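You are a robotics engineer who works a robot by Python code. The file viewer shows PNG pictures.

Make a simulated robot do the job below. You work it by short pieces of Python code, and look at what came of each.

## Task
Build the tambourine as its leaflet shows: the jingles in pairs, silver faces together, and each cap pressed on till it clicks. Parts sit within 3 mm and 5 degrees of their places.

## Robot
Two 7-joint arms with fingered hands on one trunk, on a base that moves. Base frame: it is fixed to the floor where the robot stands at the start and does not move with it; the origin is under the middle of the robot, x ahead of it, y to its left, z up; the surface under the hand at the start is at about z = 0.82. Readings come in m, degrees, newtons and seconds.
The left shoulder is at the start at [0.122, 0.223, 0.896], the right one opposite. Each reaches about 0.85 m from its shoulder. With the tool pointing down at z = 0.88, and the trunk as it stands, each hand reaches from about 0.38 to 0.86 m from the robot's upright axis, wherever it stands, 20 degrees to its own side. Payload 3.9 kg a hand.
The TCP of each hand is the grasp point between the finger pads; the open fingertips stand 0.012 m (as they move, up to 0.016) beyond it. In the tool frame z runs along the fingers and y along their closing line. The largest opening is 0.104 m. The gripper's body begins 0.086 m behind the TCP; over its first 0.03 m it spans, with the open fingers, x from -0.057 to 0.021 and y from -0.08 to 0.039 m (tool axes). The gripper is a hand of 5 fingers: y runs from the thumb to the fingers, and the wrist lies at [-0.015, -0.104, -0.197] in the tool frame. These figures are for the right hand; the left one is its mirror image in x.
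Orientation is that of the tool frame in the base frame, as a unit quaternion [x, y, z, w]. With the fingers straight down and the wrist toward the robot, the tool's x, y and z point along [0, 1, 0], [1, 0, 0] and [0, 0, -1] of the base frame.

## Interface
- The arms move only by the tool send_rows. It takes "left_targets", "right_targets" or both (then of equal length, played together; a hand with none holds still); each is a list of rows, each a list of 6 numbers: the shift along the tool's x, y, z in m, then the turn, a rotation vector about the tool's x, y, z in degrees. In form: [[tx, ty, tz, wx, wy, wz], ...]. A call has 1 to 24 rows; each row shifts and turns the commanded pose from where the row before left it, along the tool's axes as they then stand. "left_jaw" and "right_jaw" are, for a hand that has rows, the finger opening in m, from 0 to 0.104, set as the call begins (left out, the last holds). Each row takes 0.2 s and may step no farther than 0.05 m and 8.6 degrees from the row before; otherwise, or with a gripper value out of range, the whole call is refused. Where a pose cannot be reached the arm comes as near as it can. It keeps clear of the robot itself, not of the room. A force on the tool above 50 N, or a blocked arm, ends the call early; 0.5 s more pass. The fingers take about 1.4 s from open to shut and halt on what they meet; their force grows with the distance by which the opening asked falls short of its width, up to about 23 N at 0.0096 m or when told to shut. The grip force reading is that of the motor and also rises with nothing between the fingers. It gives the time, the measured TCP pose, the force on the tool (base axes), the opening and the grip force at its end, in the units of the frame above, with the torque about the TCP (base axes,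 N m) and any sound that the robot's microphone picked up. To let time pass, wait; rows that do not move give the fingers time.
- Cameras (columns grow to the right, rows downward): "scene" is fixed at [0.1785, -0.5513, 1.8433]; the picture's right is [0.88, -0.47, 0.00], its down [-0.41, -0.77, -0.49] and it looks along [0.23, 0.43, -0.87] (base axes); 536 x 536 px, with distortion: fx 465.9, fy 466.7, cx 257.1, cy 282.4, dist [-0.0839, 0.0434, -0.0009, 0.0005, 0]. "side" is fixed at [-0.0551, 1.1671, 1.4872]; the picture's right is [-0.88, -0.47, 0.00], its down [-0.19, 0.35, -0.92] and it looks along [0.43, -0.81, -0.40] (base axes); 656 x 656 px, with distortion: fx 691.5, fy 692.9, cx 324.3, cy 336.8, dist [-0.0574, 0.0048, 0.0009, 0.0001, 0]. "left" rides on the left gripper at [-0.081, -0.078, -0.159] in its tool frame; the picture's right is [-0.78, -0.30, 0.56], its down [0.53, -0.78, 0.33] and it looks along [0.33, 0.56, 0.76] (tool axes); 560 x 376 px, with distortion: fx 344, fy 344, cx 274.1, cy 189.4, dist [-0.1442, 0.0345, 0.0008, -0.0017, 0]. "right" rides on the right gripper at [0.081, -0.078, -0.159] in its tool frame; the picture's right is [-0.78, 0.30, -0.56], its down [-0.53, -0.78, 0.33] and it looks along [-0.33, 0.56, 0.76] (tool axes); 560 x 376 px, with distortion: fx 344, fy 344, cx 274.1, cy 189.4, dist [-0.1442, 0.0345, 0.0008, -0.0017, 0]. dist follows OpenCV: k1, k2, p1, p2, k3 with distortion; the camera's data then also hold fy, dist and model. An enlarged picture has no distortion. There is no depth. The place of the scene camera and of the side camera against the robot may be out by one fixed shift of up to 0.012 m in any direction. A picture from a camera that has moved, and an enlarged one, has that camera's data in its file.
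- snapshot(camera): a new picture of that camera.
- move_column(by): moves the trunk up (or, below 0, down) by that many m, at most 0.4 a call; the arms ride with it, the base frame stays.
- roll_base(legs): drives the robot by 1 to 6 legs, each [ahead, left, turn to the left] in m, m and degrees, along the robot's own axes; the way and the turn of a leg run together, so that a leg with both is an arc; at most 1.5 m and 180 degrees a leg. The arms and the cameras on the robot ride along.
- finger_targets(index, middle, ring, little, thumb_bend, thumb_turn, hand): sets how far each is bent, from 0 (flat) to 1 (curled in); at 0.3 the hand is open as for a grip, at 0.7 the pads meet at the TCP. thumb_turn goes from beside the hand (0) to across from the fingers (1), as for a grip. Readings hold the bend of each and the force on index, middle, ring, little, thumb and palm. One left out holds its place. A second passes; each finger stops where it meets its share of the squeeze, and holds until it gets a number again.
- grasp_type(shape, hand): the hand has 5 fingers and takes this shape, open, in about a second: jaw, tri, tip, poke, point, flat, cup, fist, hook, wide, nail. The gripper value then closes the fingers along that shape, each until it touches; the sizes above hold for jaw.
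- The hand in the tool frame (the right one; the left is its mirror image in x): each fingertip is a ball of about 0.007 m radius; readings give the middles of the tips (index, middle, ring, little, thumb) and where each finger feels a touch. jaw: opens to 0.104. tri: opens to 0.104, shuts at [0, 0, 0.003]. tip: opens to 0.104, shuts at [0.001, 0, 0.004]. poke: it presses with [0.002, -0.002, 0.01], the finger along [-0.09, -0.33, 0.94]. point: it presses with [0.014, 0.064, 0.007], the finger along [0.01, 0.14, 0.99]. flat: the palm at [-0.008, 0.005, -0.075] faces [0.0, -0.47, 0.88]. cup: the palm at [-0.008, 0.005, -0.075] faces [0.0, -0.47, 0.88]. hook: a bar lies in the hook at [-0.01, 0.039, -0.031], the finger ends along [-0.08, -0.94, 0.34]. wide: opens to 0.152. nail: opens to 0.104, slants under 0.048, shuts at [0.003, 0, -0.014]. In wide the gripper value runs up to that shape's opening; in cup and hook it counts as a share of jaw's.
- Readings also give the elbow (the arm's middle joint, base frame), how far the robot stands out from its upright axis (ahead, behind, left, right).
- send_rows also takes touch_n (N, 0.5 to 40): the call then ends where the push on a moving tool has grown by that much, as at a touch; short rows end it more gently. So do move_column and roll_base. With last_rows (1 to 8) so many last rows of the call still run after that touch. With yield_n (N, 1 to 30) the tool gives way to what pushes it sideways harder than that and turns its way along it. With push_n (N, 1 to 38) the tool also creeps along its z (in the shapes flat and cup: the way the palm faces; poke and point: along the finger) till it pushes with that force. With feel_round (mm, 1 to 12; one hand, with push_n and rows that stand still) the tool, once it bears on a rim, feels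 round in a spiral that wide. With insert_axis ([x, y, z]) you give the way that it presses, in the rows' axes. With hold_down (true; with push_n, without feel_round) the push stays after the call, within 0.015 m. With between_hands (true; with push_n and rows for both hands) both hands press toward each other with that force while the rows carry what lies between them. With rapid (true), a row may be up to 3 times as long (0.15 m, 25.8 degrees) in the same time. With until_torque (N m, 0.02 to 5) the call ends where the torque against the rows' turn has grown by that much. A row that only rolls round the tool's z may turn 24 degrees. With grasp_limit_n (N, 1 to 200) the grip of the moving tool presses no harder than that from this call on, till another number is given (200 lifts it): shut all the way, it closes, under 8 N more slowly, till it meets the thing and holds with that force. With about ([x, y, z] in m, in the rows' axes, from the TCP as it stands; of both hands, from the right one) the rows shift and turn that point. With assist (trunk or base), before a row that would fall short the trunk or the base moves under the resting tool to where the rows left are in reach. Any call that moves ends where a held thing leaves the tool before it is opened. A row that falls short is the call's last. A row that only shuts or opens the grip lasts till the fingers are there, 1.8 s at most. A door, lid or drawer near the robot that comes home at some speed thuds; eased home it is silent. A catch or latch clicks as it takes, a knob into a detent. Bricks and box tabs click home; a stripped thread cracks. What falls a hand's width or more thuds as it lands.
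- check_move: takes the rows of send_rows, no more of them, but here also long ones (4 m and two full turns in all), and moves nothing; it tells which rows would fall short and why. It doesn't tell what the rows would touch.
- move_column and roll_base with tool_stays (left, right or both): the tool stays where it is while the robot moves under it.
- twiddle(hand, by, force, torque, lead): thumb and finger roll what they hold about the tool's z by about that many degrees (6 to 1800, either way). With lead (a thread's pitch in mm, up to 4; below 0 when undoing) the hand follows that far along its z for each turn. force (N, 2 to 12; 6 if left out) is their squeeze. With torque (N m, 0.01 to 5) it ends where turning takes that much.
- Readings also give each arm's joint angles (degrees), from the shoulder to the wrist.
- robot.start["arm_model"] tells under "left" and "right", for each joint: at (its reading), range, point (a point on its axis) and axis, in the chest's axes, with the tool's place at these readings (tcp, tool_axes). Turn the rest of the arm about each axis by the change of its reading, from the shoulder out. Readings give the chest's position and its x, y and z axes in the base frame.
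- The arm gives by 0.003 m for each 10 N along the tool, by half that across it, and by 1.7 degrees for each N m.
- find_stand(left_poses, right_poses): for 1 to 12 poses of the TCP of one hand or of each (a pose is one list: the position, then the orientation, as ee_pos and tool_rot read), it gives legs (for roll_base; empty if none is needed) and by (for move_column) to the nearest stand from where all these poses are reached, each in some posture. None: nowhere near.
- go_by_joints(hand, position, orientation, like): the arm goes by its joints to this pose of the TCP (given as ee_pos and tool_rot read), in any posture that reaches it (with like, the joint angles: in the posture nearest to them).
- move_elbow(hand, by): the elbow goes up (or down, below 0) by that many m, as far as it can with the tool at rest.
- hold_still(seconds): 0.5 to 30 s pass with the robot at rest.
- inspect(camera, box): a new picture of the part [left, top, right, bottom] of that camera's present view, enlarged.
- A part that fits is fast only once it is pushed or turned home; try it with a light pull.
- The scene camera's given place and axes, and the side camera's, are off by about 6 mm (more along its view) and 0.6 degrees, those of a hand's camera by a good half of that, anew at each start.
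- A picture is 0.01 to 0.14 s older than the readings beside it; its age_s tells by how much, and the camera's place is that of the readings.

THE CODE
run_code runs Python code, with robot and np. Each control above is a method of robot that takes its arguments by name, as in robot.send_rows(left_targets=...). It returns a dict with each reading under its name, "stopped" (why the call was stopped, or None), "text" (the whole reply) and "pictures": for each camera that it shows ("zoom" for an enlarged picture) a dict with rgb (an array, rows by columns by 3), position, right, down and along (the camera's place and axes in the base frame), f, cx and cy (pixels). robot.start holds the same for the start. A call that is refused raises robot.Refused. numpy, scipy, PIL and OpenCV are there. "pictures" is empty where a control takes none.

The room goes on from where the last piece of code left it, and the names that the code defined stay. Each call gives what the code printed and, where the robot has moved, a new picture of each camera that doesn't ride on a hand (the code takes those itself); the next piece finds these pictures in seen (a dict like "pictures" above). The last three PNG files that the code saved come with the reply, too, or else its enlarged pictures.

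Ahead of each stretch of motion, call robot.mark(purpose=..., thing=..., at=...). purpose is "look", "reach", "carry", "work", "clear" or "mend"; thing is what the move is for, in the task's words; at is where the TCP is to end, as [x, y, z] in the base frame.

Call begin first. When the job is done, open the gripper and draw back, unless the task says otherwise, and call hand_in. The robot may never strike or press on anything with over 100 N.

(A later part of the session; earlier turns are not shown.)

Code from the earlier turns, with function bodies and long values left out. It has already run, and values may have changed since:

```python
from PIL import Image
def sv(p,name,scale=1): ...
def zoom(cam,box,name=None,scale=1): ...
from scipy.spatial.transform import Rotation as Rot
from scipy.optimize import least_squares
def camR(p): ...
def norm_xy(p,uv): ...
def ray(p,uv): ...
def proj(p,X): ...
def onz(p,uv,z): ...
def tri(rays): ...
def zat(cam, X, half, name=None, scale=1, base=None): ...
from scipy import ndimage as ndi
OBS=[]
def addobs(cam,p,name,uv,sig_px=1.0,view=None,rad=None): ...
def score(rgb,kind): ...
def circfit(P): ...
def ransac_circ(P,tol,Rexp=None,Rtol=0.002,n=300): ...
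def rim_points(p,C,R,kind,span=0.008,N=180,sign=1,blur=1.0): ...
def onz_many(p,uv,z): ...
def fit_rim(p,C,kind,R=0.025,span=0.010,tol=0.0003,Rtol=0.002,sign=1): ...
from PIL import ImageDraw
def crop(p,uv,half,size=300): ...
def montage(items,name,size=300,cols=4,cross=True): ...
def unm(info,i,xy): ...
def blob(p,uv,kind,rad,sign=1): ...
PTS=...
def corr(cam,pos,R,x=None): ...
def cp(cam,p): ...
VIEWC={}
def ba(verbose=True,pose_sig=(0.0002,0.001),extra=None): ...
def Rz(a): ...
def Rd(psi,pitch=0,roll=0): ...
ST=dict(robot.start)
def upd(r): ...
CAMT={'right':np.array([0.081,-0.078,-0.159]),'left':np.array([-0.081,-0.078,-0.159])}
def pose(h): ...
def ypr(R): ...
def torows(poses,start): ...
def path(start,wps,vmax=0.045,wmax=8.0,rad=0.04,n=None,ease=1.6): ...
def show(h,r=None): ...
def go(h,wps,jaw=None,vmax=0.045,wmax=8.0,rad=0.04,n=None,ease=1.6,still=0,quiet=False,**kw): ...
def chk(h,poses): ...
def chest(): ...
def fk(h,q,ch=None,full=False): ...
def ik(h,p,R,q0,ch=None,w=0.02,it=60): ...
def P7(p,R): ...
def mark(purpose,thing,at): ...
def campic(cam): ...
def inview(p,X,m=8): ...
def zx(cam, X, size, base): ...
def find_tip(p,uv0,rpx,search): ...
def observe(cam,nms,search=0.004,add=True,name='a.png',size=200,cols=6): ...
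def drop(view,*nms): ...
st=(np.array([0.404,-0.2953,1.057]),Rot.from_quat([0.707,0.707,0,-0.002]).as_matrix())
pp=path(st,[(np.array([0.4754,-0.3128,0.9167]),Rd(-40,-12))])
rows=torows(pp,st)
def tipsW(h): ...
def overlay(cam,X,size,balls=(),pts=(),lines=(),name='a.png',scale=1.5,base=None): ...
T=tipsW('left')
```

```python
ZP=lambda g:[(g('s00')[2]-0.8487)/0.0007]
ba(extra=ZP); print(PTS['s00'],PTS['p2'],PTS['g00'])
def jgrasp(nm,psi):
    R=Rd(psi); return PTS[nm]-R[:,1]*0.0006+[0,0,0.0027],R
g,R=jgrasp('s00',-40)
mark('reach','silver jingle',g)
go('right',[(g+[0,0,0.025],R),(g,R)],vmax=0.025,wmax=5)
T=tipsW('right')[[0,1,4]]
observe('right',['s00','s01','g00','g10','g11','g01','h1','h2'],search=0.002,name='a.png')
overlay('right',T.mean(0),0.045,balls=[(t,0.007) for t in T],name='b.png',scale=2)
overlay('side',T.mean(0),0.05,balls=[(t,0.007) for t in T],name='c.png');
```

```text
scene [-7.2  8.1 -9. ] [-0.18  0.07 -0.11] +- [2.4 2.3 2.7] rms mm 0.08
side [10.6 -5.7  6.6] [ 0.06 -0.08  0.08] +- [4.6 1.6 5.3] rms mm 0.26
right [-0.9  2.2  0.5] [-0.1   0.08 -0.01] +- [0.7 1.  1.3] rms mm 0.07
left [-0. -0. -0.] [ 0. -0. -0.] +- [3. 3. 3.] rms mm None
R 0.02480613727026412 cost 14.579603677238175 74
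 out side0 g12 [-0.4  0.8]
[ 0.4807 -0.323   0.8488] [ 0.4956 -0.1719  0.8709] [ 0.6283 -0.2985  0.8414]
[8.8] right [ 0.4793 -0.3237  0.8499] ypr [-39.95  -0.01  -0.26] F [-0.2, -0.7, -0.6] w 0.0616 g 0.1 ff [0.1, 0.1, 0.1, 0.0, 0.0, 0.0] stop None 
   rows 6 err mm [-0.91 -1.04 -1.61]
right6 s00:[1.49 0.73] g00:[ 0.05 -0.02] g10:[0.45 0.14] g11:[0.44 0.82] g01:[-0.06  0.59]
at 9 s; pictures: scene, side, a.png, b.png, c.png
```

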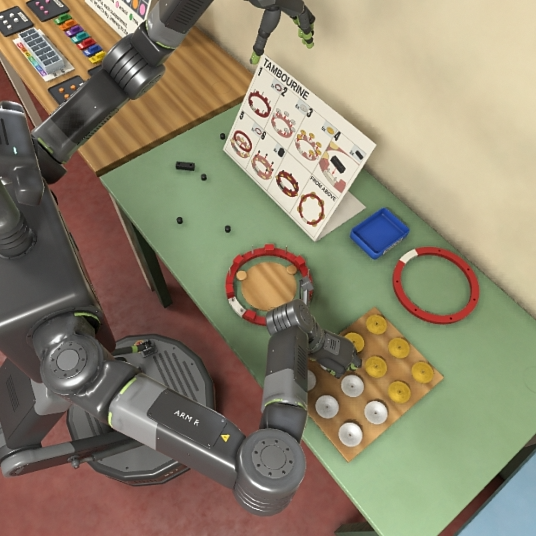

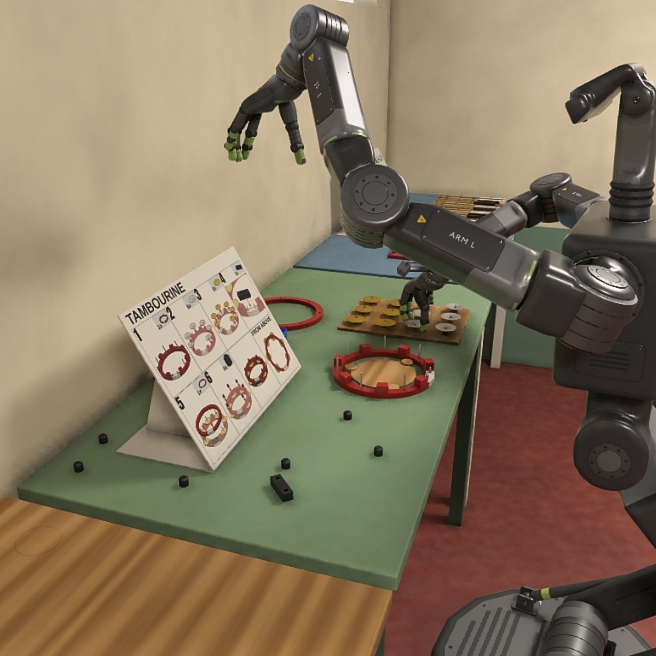

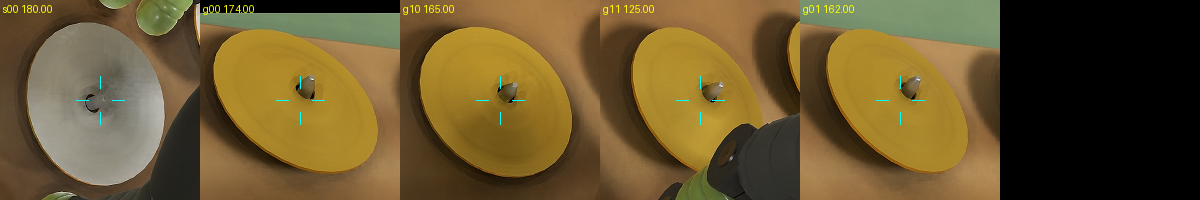

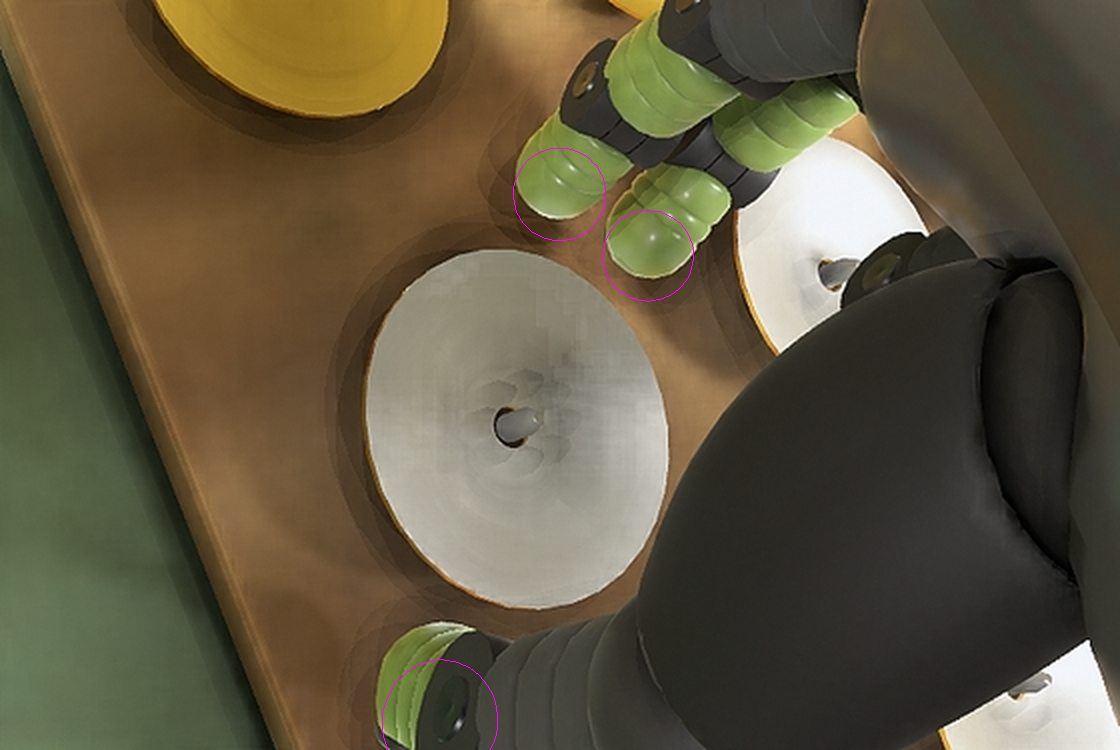

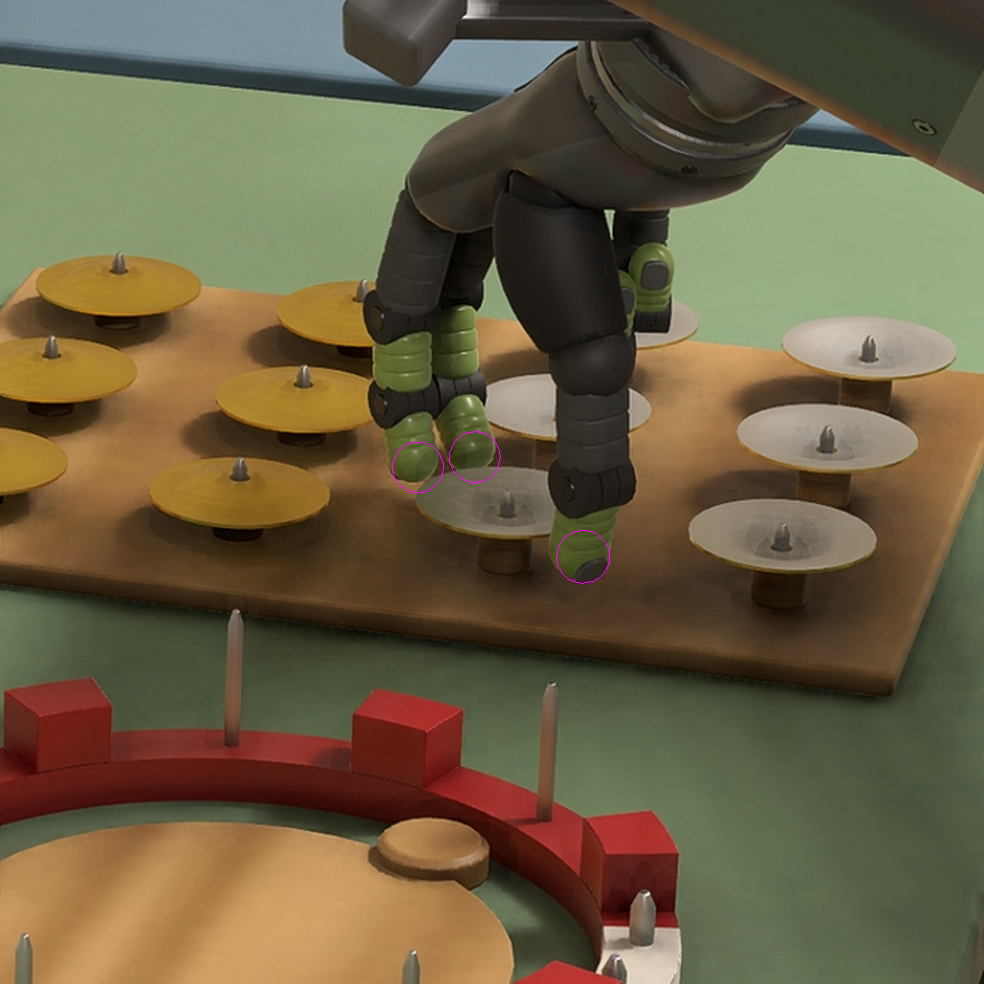

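```python
r=robot.snapshot(camera='right'); print(r.keys()); print(r['text'][:600])
b=r['pictures']['right']; p,R=pose('right'); print((b['position']-p)@R, R.T@camR(b))
o=[o for o in OBS if o['view']=='right0'][0]; R_=Rot.from_quat(robot.start['right_tool_rot']).as_matrix(); print((o['pos']-robot.start['right_ee_pos'])@R_, R_.T@o['R'])
o=[o for o in OBS if o['view']=='right1'][0]; R_=Rot.from_quat([0.707,0.707,0,-0.002]).as_matrix(); print((o['pos']-[0.404,-0.2953,1.057])@R_, R_.T@o['R'])
o=[o for o in OBS if o['view']=='right2'][0]; R_=Rd(-40.17,-12.12,-0.06); print((o['pos']-[0.4764,-0.3117,0.9204])@R_, R_.T@o['R'])
ba(extra=ZP);print({k:np.r_[v[:3]*1000,np.degrees(v[3:])].round(2) for k,v in VIEWC.items()}); print(PTS['s00'])
```

```text
dict_keys(['stopped', 'text', 'taken', 'pictures'])
taken
[ 0.0821 -0.0769 -0.1576] [[-0.7774 -0.5336 -0.3331]
 [ 0.2941 -0.7765  0.5573]
 [-0.556   0.3353  0.7606]]
[ 0.0809 -0.0771 -0.1591] [[-0.7761 -0.5359 -0.3324]
 [ 0.2991 -0.7769  0.5541]
 [-0.5552  0.3306  0.7632]]
[ 0.0836 -0.0777 -0.1569] [[-0.7751 -0.5347 -0.3366]
 [ 0.295  -0.7774  0.5556]
 [-0.5588  0.3313  0.7603]]
[ 0.0805 -0.0788 -0.158 ] [[-0.7763 -0.5354 -0.3327]
 [ 0.2954 -0.7752  0.5584]
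 [-0.5569  0.3352  0.7599]]
scene [ -7.8   8.9 -12.7] [-0.14  0.07 -0.19] +- [2.4 2.3 2.3] rms mm 0.1
side [11.6 -5.1  1.1] [ 0.07 -0.14  0.07] +- [4.7 1.6 4.4] rms mm 0.27
right [-0.4  2.8 -0.4] [-0.02  0.04 -0.04] +- [0.7 0.9 1.1] rms mm 0.12
left [-0. -0. -0.] [-0.  0.  0.] +- [3. 3. 3.] rms mm None
R 0.02488535525113974 cost 24.33162869233908 79
 out side0 g12 [-0.4  0.8]
{'right0': array([ 0.04, -0.03, -0.07,  0.04,  0.02, -0.01]), 'right1': array([ 0.01, -0.09,  0.01,  0.03,  0.01,  0.02]), 'right2': array([-0.24, -0.04,  0.27, -0.03, -0.05, -0.  ]), 'right3': array([ 0.22,  0.02,  0.1 , -0.23,  0.39,  0.77]), 'right6': array([ 0.17,  0.17, -0.18, -0.04,  0.02, -0.02])}
[ 0.4809 -0.3233  0.8483]
at 9 s; pictures: none, as the robot has not moved
```

```python
MS={'right':[],'left':[]}
def vw(v): o=[o for o in OBS if o['view']==v][0]; return o['pos'],o['R']
reads=[(np.array(robot.start['right_ee_pos']),Rot.from_quat(robot.start['right_tool_rot']).as_matrix()),(np.array([0.404,-0.2953,1.057]),Rot.from_quat([0.707,0.707,0,-0.002]).as_matrix()),(np.array([0.4764,-0.3117,0.9204]),Rd(-40.17,-12.12,-0.06)),pose('right')]
for v,(p,R) in zip(['right0','right1','right2','right6'],reads):
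    c,C=vw(v); MS['right'].append(((c-p)@R,R.T@C))
def mount(h):
    L=list(MS[h]); M=np.diag([-1,1,1.]); o='left' if h=='right' else 'right'
    L+=[(M@t,M@C@np.diag([-1,1,1.])) for t,C in MS[o]]
    Cm=Rot.from_matrix([C for t,C in L]).mean().as_matrix(); tm=np.mean([t for t,C in L],0)
    return np.clip(tm,CAMT[h]-0.0005,CAMT[h]+0.0005),Cm
def from_cam(h,c,C):
    t,Cm=mount(h); R=C@Cm.T; return c-R@t,R
print(mount('right'))
TP=[from_cam('right',*vw(v)) for v in ['right0','right1','right2','right6']]
for (p,R),(p2,R2) in zip(TP,reads): print(p,ypr(R),'  read',p2,ypr(R2))
print('cmd1',np.array([0.4754,-0.3128,0.9167])-reads[1][0],'true',TP[2][0]-TP[1][0])
print('cmd2',g-reads[2][0],'true',TP[3][0]-TP[2][0])
```

```text
(array([ 0.0815, -0.0776, -0.1585]), array([[-0.7762, -0.5349, -0.3337],
       [ 0.2959, -0.7765,  0.5563],
       [-0.5567,  0.3331,  0.761 ]]))
[ 0.404  -0.2938  1.056 ] [-0.08  0.13 -0.05]   read [ 0.4039 -0.2934  1.0557] [-0.16 -0.08 -0.08]
[ 0.4037 -0.2937  1.0556] [-0.08  0.19  0.  ]   read [ 0.404  -0.2953  1.057 ] [0.   0.16 0.16]
[ 0.4754 -0.3119  0.9198] [-40.11 -12.25  -0.04]   read [ 0.4764 -0.3117  0.9204] [-40.17 -12.12  -0.06]
[ 0.4805 -0.3238  0.849 ] [-40.    -0.11  -0.17]   read [ 0.4793 -0.3237  0.8499] [-39.95  -0.01  -0.26]
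cmd1 [ 0.0714 -0.0175 -0.1403] true [ 0.0717 -0.0182 -0.1358]
cmd2 [ 0.0038 -0.011  -0.0689] true [ 0.0051 -0.0118 -0.0709]
at 9 s; pictures: none, as the robot has not moved
```

```python
CUR={}
def sync(h,learn=True):
    b=robot.snapshot(camera=h)['pictures'][h]; c,C=np.array(b['position'],float),camR(b)
    if learn:
        p,R=np.array(ST[h+'_ee_pos'],float),Rot.from_quat(ST[h+'_tool_rot']).as_matrix(); MS[h].append(((c-p)@R,R.T@C))
    CUR[h]=(c,C,b); return pose(h)
def pose(h):
    if h not in CUR: sync(h)
    return from_cam(h,CUR[h][0],CUR[h][1])
def campic(cam):
    return robot.start['pictures'][cam] if cam in('scene','side') else CUR[cam][2]
CMD={}
def play(h,rows,jaw=None,**kw):
    for i in range(0,len(rows),24):
        a={h+'_targets':rows[i:i+24]}
        if jaw is not None and i==0: a[h+'_jaw']=float(jaw)
        r=upd(robot.send_rows(**a,**kw))
        p,R=CMD[h]
        for w in rows[i:i+24]: p=p+R@np.array(w[:3]); R=R@Rot.from_rotvec(w[3:],degrees=True).as_matrix()
        CMD[h]=(p,R)
        if r['stopped']: break
    sync(h); return r
def extra_txt(r):
    return {k:v for k,v in r.items() if k not in robot.start and k!='pictures'}
def show(h,r=None):
    p,R=pose(h); print(f"[{ST['clock']}] {h} {p} ypr {ypr(R)} F {ST[h+'_ft_force']} w {ST[h+'_gripper_width']} g {ST[h+'_grasp_force']} ff {ST[h+'_finger forces']} stop {ST.get('stopped')}", extra_txt(r) if r else '')
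    print('    true-cmd mm',np.round((p-CMD[h][0])*1000,2),'deg',Rot.from_matrix(R@CMD[h][1].T).as_rotvec(degrees=True).round(2))
sync('right',False)
CMD['right']=(np.array([0.4792,-0.3223,0.8468]),Rd(-39.95,-0.05,-0.1))
mark('reach','silver jingle',[0.4804,-0.3229,0.8495])
r=play('right',torows([(np.array([0.4804,-0.3229,0.8495]),Rd(-40))],CMD['right']),jaw=0.0,grasp_limit_n=5); show('right',r)
print(ST['right_fingertips'])
```

```text
[9.5] right [ 0.4806 -0.3239  0.8522] ypr [-39.93  -0.04  -0.09] F [-0.3, 0.0, -0.3] w 0.0492 g 0.0 ff [0.1, 0.1, 0.1, 0.0, 0.2, 0.1] stop None {"right joints allow a turn about the tool's z of": [280.0, -60.0]}
    true-cmd mm [ 0.16 -1.01  2.69] deg [-0.1   0.03  0.07]
[[0.0087, 0.0309, 0.0039], [-0.0095, 0.0314, 0.0042], [-0.0254, -0.007, -0.0555], [-0.0354, -0.0083, -0.0624], [0.0002, -0.0322, 0.0025]]
at 10 s; pictures: scene, side
```

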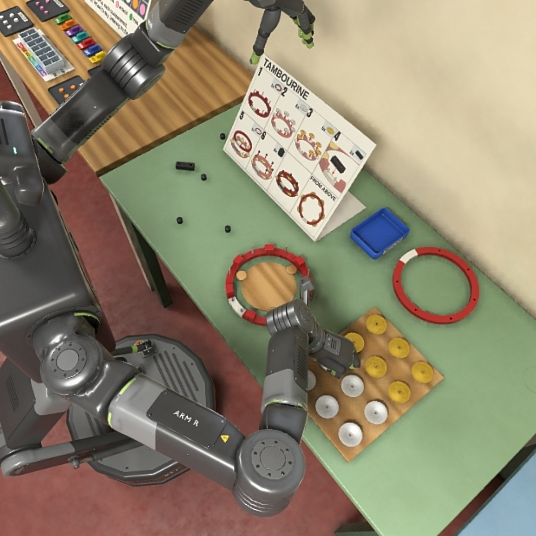

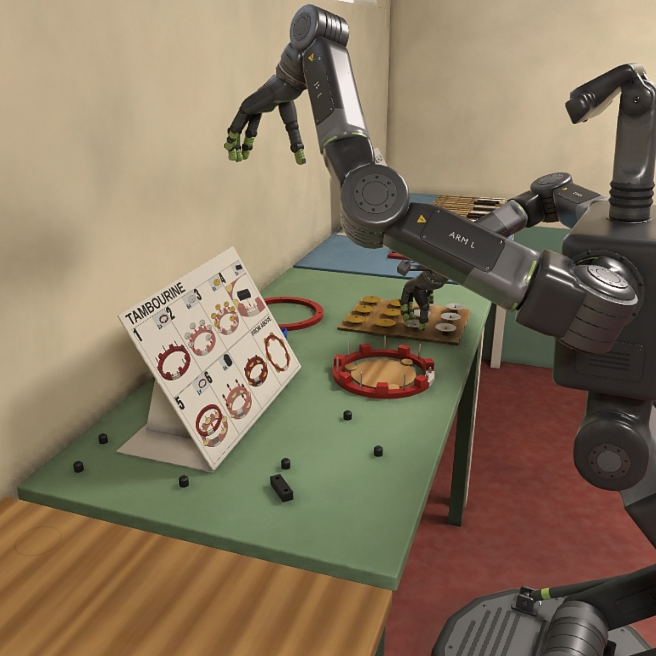

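```python
r=play('right',[[0.]*6]); show('right',r); print(ST['right_fingertips']); print(r['text'][-900:])
T=tipsW('right')[[0,1,4]]
overlay('right',T.mean(0),0.04,balls=[(t,0.007) for t in T],name='b.png',scale=2)
overlay('side',T.mean(0),0.04,balls=[],name='c.png');
```

```text
[10.3] right [ 0.4806 -0.3242  0.8521] ypr [-39.95  -0.02  -0.12] F [-0.2, 0.2, -0.1] w 0.0386 g 5.0 ff [0.0, 0.0, 0.1, 0.0, 0.0, 0.0] stop None {'left_mean force': [-0.09, -0.05, 0.22], 'right_mean force': [0.22, -0.39, 1.13], "right joints allow a turn about the tool's z of": [280.0, -60.0]}
    true-cmd mm [ 0.18 -1.29  2.6 ] deg [-0.1   0.06  0.05]
[[0.0075, 0.0247, 0.0037], [-0.01, 0.0256, 0.0025], [-0.0249, -0.0062, -0.0597], [-0.036, -0.0086, -0.0642], [0.0018, -0.0232, 0.002]]
ght_tool_rot: [0.906, 0.423, -0.001, 0.001]
right_ft_force: [-0.2, 0.2, -0.1]
right_mean force: [0.22, -0.39, 1.13]
right_ft_torque: [0.03, -0.01, 0.01]
right_gripper_width: 0.0386
right_grasp_force: 5.0
right_shape: tri
right_bend: [0.56, 0.56, 0.97, 0.98, 0.56, 1.0]
right_finger forces: [0.0, 0.0, 0.1, 0.0, 0.0, 0.0]
right_fingertips: [[0.0075, 0.0247, 0.0037], [-0.01, 0.0256, 0.0025], [-0.0249, -0.0062, -0.0597], [-0.036, -0.0086, -0.0642], [0.0018, -0.0232, 0.002]]
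right_joint angles: [96.3, 58.6, -112.9, 113.9, -134.8, 78.6, -73.5]
right_elbow: [0.2127, -0.4908, 1.1498]
right joints allow a turn about the tool's z of: [280.0, -60.0]
trunk travel left (down, up): [-0.27, 0.121]
robot x, y, heading: [0.0023, 0.0025, -0.1]
stands out: [0.665, 0.385, 0.35, 0.569]
chest position: [-0.0117, -0.0013, 1.1538]
chest axes: [[0.9983, 0.0001, -0.058], [0.0, 1.0, 0.001], [0.058, -0.001, 0.9983]]
at 11 s; pictures: scene, side, b.png, c.png
```

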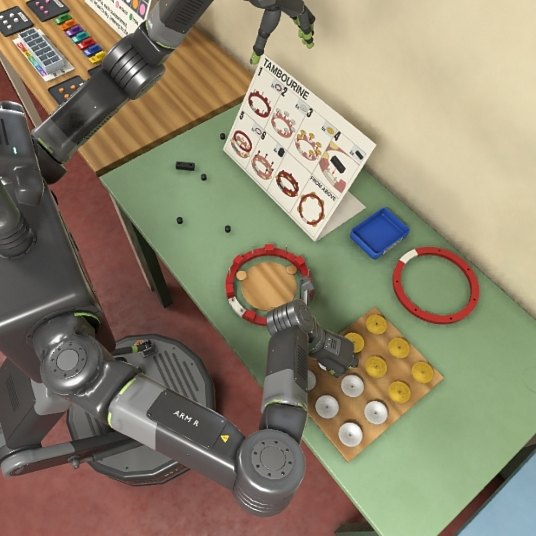

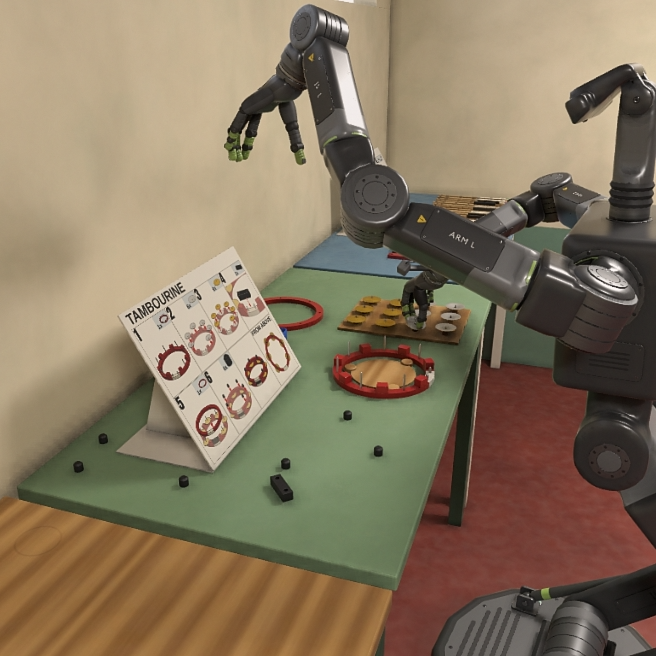

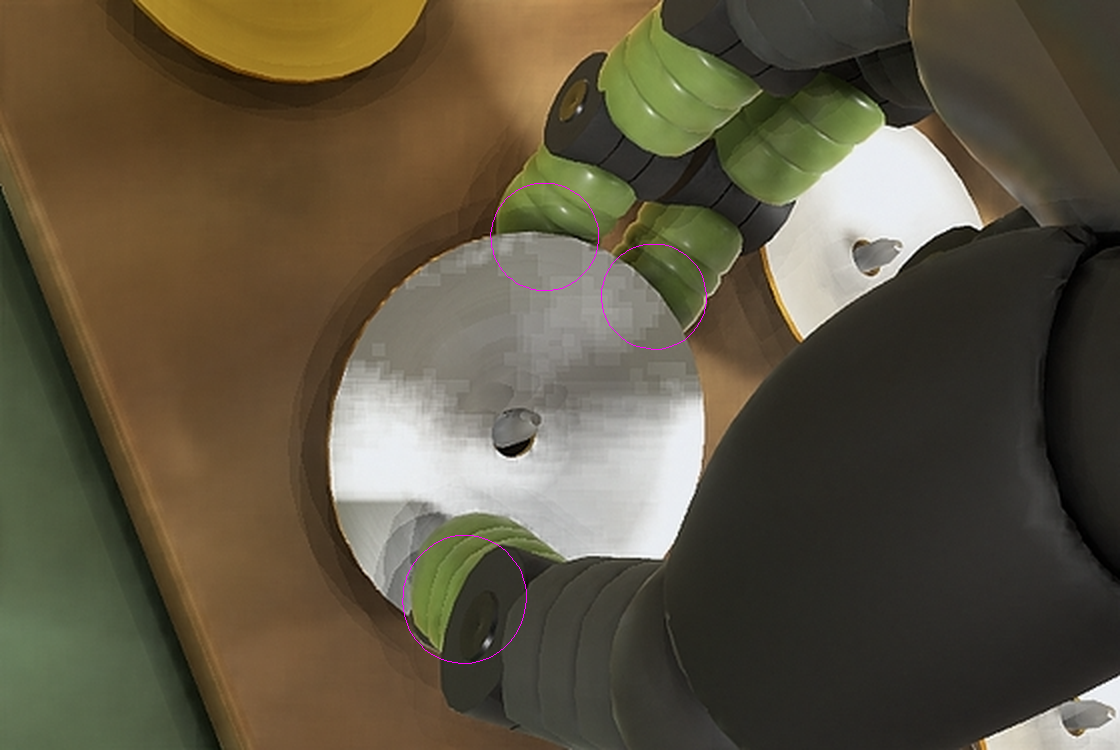

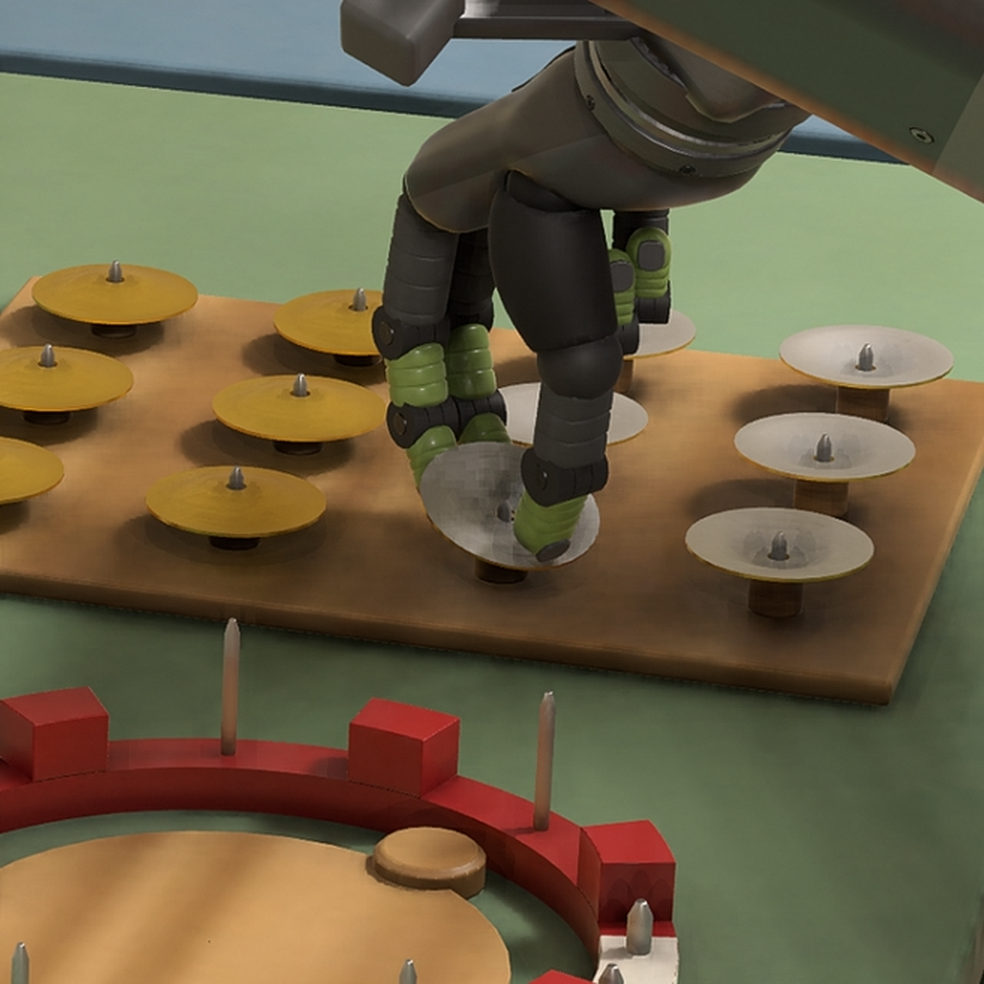

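```python
sync('right',False); print(pose('right')[0])
T=tipsW('right')[[0,1,4]]
overlay('right',T.mean(0),0.035,balls=[],name='a.png',scale=2)
overlay('side',T.mean(0),0.04,balls=[],name='b.png');
overlay('scene',T.mean(0),0.04,balls=[],name='c.png');
```

```text
[ 0.4805 -0.324   0.8522]
at 11 s; pictures: a.png, b.png, c.png
```

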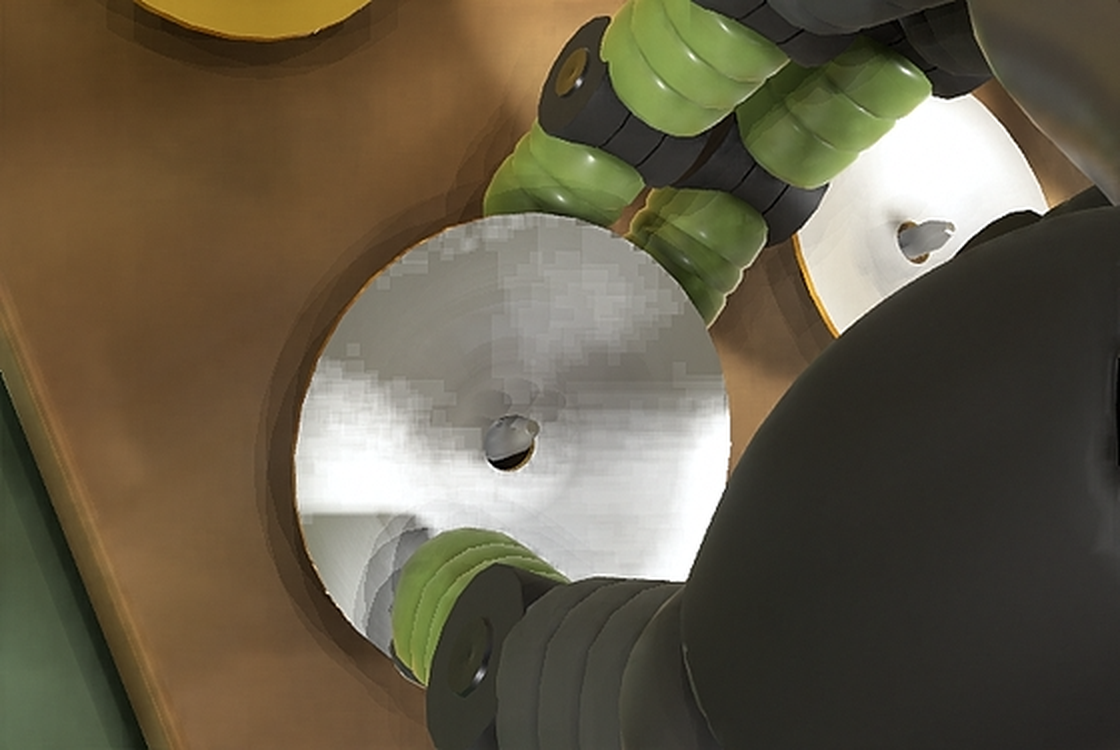

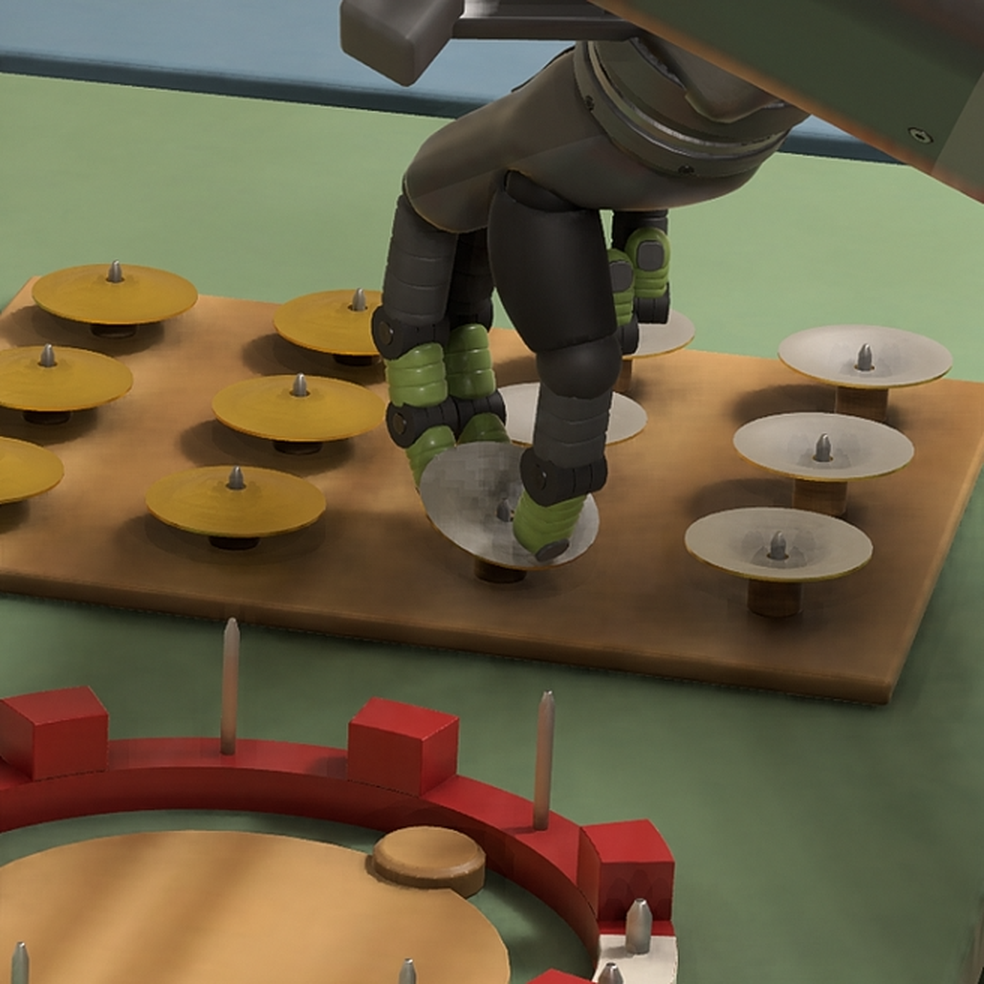

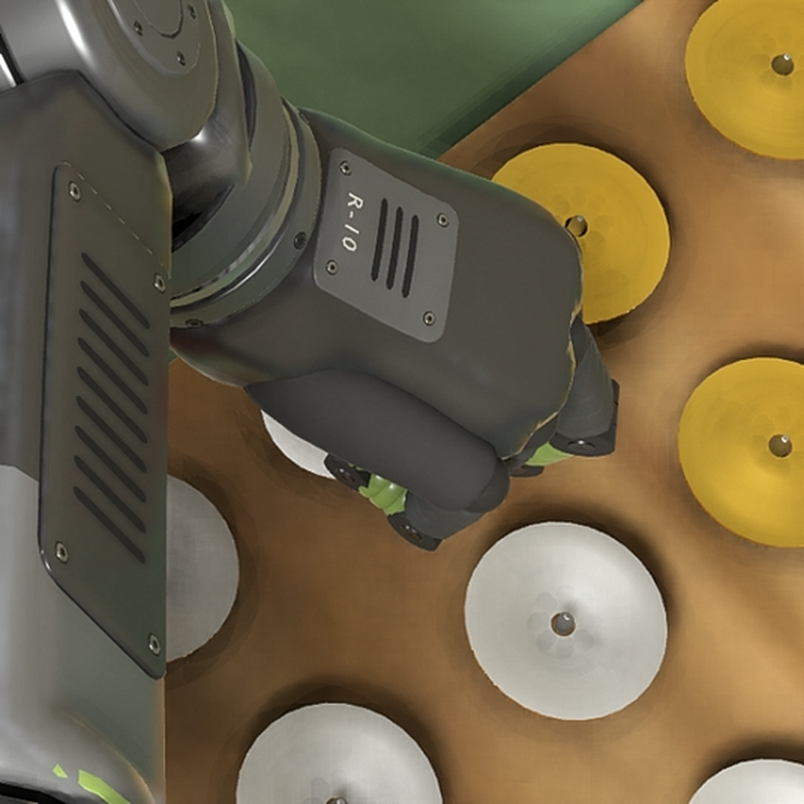

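```python
RJ=0.0249
def basis(n):
    n=n/np.linalg.norm(n); a=np.cross([0,1.,0],n); a/=np.linalg.norm(a); return a,np.cross(n,a),n
def circ3(C,n,R,N=90):
    a,b,n=basis(np.array(n,float)); t=np.linspace(0,2*np.pi,N+1)[:,None]; return C+R*(a*np.cos(t)+b*np.sin(t))
def edge3(p,sc_,C,n,R,span,N=180):
    a,b,n=basis(np.array(n,float)); H,W=sc_.shape; out=[]; rr=np.linspace(R-span,R+span,161)[:,None]
    for t in np.linspace(0,2*np.pi,N,endpoint=False):
        uv=proj(p,C+rr*(a*np.cos(t)+b*np.sin(t))); ok=(uv[:,0]>1)&(uv[:,0]<W-2)&(uv[:,1]>1)&(uv[:,1]<H-2)
        if ok.sum()<60: continue
        uv=uv[ok]; v=ndi.map_coordinates(sc_,[uv[:,1],uv[:,0]],order=1); step=np.linalg.norm(uv[1]-uv[0])
        g=-ndi.gaussian_filter1d(v,max(0.8/step,1),order=1); i=g.argmax()
        if 2<i<len(g)-3: out.append(uv[i])
    return np.array(out)
def rays_(p,uv):
    n=norm_xy(p,uv); return np.c_[n,np.ones(len(n))]@camR(p).T
def cres(o,D,C,n,R):
    t=((C-o)@n)/(D@n); return np.linalg.norm(o+D*t[:,None]-C,axis=1)-R
def discscore(rgb,kind):
    a=ndi.gaussian_filter(rgb.astype(float),(0.7,0.7,0))
    if kind=='silver': return np.clip(score(a,'silver'),0.55,0.88)*np.clip(a.min(2)/70,0,1)
    return np.clip(score(a,'gold'),0.3,0.65)*np.clip((a[...,0]-a[...,1])/12,0,1)*np.clip(a[...,0]/70,0,1)
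def fit_disc(p,C,n,kind,R=RJ,spans=(0.006,0.003,0.0012),tilt_sig=1.0):
    sc_=discscore(p['rgb'],kind); o=np.array(p['position']); n=np.array(n,float)/np.linalg.norm(n); n0=n[:2]/n[2]; x=np.r_[C,n0]
    nn=lambda x:np.r_[x[3:],1]/np.linalg.norm(np.r_[x[3:],1])
    for sp in spans:
        uv=edge3(p,sc_,x[:3],nn(x),R,sp); D=rays_(p,uv)
        for fs in(0.001,0.0003,0.0001):
            x=least_squares(lambda x:np.r_[cres(o,D,x[:3],nn(x),R),(x[3:]-n0)/tilt_sig*0.0001],x,loss='cauchy',f_scale=fs,x_scale=[.001]*3+[.03]*2).x
    e=cres(o,D,x[:3],nn(x),R); m=np.abs(e)<0.00025
    return dict(C=x[:3],n=nn(x),k=int(m.sum()),rms=e[m].std(),uv=uv[m])
p,im=overlay('right',T.mean(0),0.035,name=None); pc=cp('right',p); tp_,tR=pose('right')
n0=np.array([0,0,1.])-0.35*tR[:,1]
f=fit_disc(pc,PTS['s00']-0.002*tR[:,1],n0,'silver'); print(f['C'],f['n'],f['k'],f['rms'])
print('tool frame C',(f['C']-tp_)@tR,'n',f['n']@tR)
for t in T:
    d=t-f['C']; hgt=d@f['n']; rad=np.linalg.norm(d-hgt*f['n']); print('tip height over rim plane',round(hgt*1000,1),'radial',round(rad*1000,1),'to rim',round(np.hypot(hgt,rad-RJ)*1000,1))
overlay('right',T.mean(0),0.035,lines=[circ3(f['C'],f['n'],RJ),circ3(f['C']-0.004*f['n'],f['n'],0.003)],name='a.png',scale=2)
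overlay('side',T.mean(0),0.04,lines=[circ3(f['C'],f['n'],RJ)],balls=[(t,0.007) for t in T],name='b.png');
```

```text
[ 0.4794 -0.3213  0.8514] [-0.3025  0.2237  0.9265] 146 8.261765692675491e-05
tool frame C [ 0.0014 -0.0025  0.0008] n [-0.0246 -0.3749 -0.9268]
tip height over rim plane -13.1 radial 24.8 to rim 13.1
tip height over rim plane -11.9 radial 28.0 to rim 12.3
tip height over rim plane 6.6 radial 19.6 to rim 8.5
at 11 s; pictures: a.png, b.png
```

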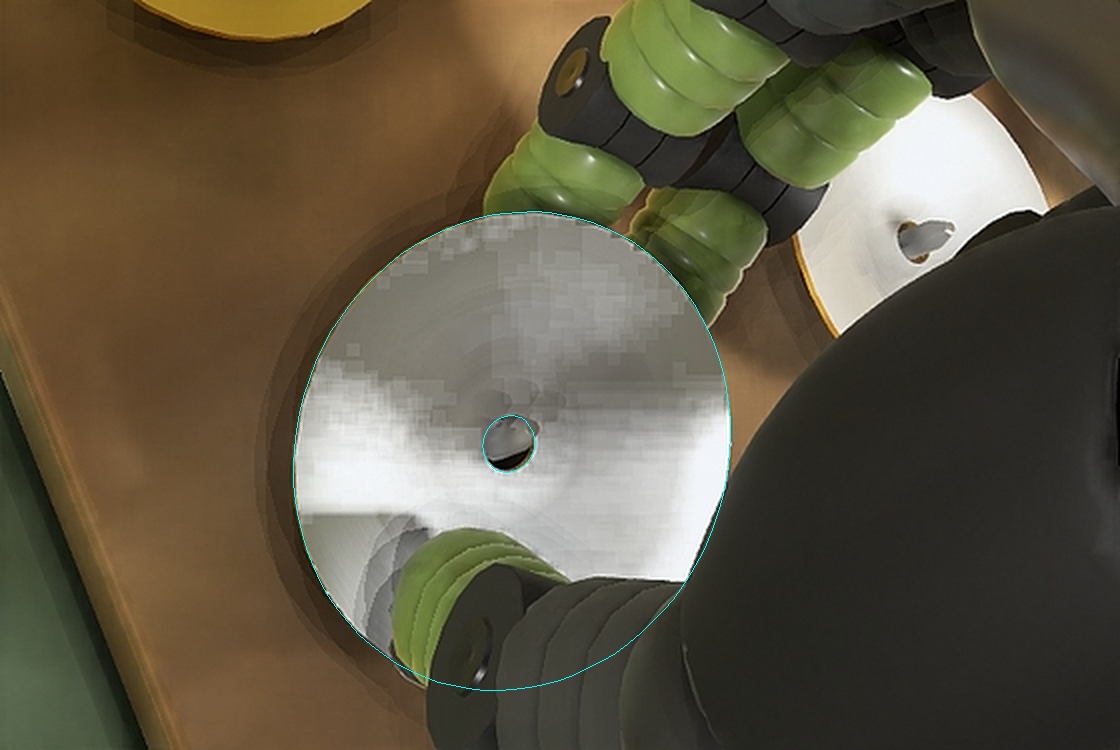

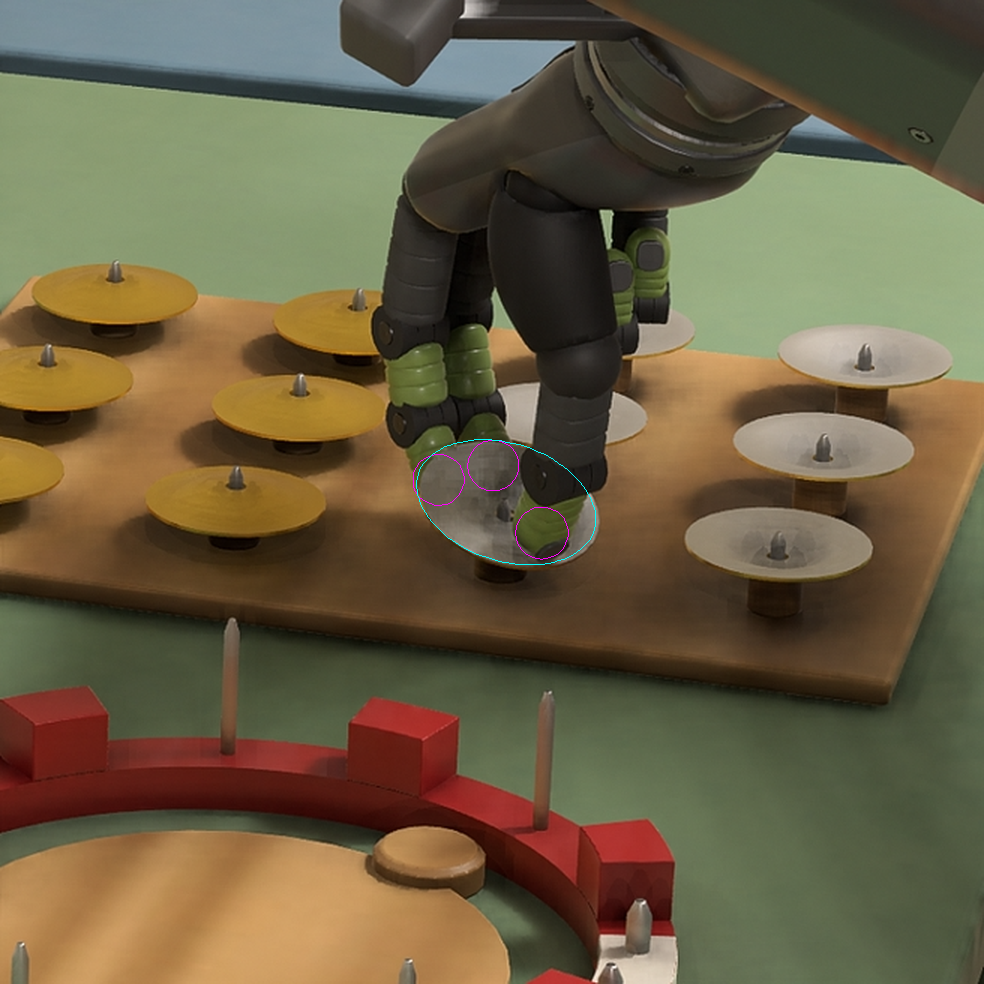

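```python
mark('mend','silver jingle',[0.4804,-0.3229,0.849])
r=play('right',[[0.]*6],jaw=0.058,grasp_limit_n=200); show('right',r)
def disc_now(C,kind,n0=(0,0,1),name='a.png',size=0.035,**kw):
    p=zx('right',C,size,campic('right')); pc=cp('right',p); f=fit_disc(pc,np.array(C),n0,kind,**kw); tp_,tR=pose('right')
    f['Ct']=(f['C']-tp_)@tR; f['nt']=f['n']@tR; f['p']=p
    print('   disc',f['C'],'tilt deg',np.degrees(f['n'][:2]).round(1),'k',f['k'],'| in tool mm',(f['Ct']*1000).round(1),'tilt',np.degrees(f['nt'][:2]).round(1))
    if name:
        im=Image.fromarray(p['rgb']).resize((1120,750),Image.LANCZOS); d=ImageDraw.Draw(im); s=-1 if kind=='silver' else 1
        for l in (circ3(f['C'],f['n'],RJ),circ3(f['C']+s*0.0042*f['n'],f['n'],0.003)): d.line([tuple(v) for v in proj(pc,l)*2+0.5],fill=(0,255,255))
        im.save(name)
    return f
f=disc_now(PTS['s00'],'silver'); print(ST['right_fingertips'])
```

```text
[11.7] right [ 0.4806 -0.324   0.8522] ypr [-39.93  -0.06  -0.11] F [-0.1, 0.4, -0.3] w 0.0569 g 0.0 ff [0.1, 0.1, 0.1, 0.1, 0.0, 0.0] stop None {'left_mean force': [0.01, -0.05, 0.12], 'right_mean force': [-0.13, 0.11, -0.07], "right joints allow a turn about the tool's z of": [280.0, -60.0]}
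    true-cmd mm [ 0.21 -1.06  2.75] deg [-0.13  0.03  0.07]
   disc [ 0.4817 -0.3231  0.8485] tilt deg [ 0.  -0.2] k 179 | in tool mm [1.3 0.2 3.7] tilt [-0.3  0.2]
[[0.0079, 0.0359, 0.0032], [-0.0089, 0.0364, 0.0039], [-0.025, -0.0082, -0.0554], [-0.0359, -0.0081, -0.062], [-0.0003, -0.0377, 0.0027]]
at 12 s; pictures: scene, side, a.png
```

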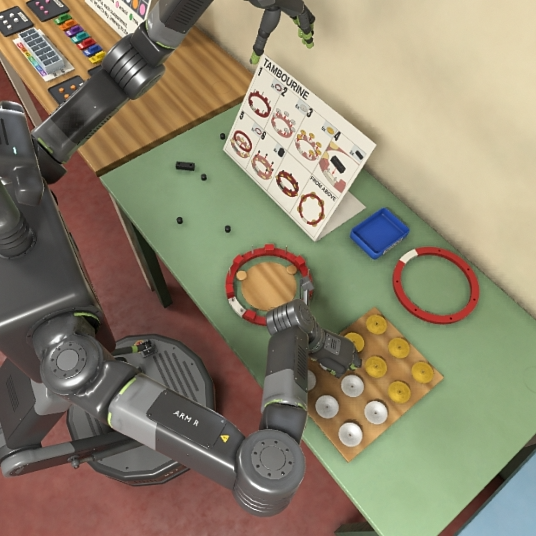

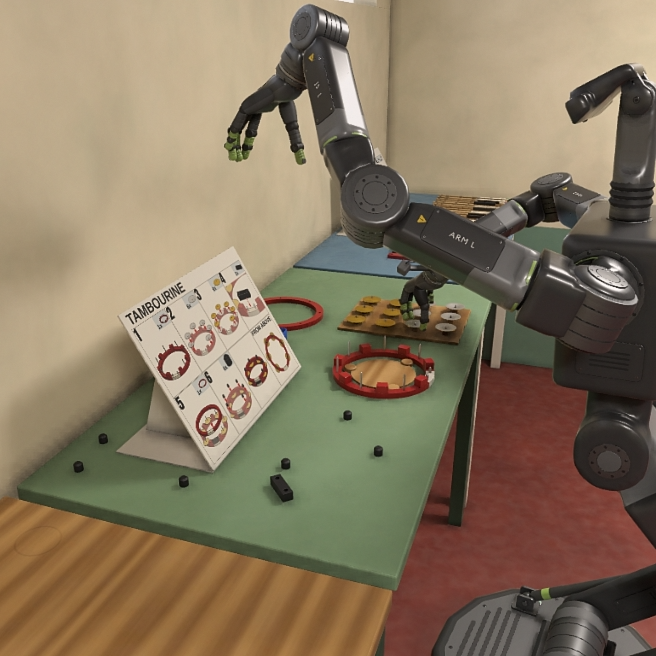

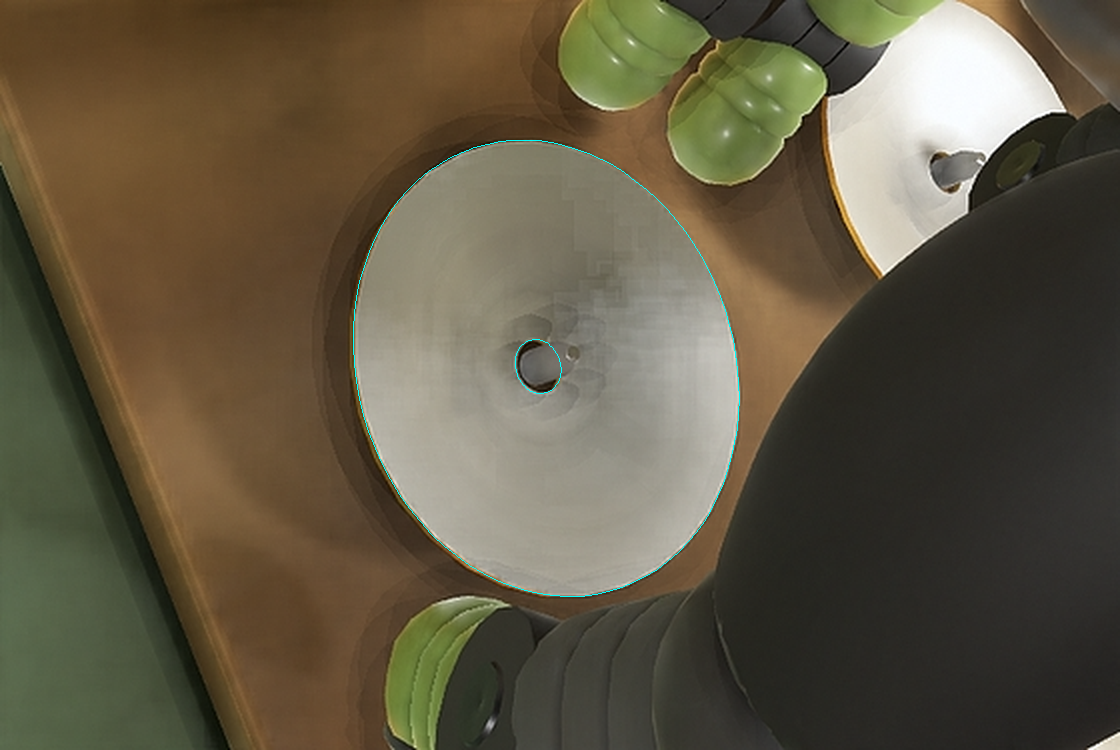

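```python
def extra_txt(r):
    return {k:v for k,v in r.items() if k not in robot.start and k!='pictures' and 'joints allow' not in k and not k.endswith('mean force')}
def nudge(h,dw,n=1,jaw=None,still=0,**kw):
    d=CMD[h][1].T@np.array(dw,float)/n
    return play(h,[[*map(float,d),0.,0.,0.]]*n+[[0.]*6]*still,jaw=jaw,**kw)
R=pose('right')[1]
r=nudge('right',R@np.array([0.0017,0.0004,0.0034])); show('right',r)
f=disc_now(f['C'],'silver',name=None)
if abs(f['Ct'][2]-0.0003)<0.0012 and np.hypot(f['Ct'][0]+0.0004,f['Ct'][1]+0.0002)<0.0012:
    r=play('right',[[0.]*6],jaw=0.046); show('right',r); print(ST['right_fingertips'])
    f=disc_now(f['C'],'silver')
    T=tipsW('right')[[0,1,4]]; overlay('side',T.mean(0),0.04,name='b.png')
```

```text
[12.1] right [ 0.4813 -0.3236  0.8485] ypr [-40.02  -0.06  -0.09] F [-1.0, 0.9, 0.0] w 0.0569 g 0.0 ff [0.0, 0.1, 0.0, 0.1, 0.0, 0.0] stop None {}
    true-cmd mm [-0.45 -1.72  2.42] deg [-0.11  0.01 -0.02]
   disc [ 0.4809 -0.3234  0.8479] tilt deg [-0.1 -0.2] k 166 | in tool mm [-0.1 -0.5  0.6] tilt [-0.3  0.1]
[13.6] right [ 0.4811 -0.3238  0.8482] ypr [-40.01  -0.06  -0.08] F [-0.4, -0.8, 0.0] w 0.0453 g 0.1 ff [0.1, 0.0, 0.0, 0.0, 0.1, 0.0] stop None {}
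    true-cmd mm [-0.73 -1.96  2.1 ] deg [-0.1   0.   -0.01]
[[0.0095, 0.03, 0.0038], [-0.0087, 0.0307, 0.0034], [-0.0248, -0.0069, -0.055], [-0.0359, -0.0081, -0.062], [0.0, -0.0312, 0.003]]
   disc [ 0.4821 -0.3252  0.8489] tilt deg [10.8 -7.7] k 136 | in tool mm [-0.4  1.6 -0.7] tilt [ 1.  13.3]
at 14 s; pictures: scene, side, a.png, b.png
```

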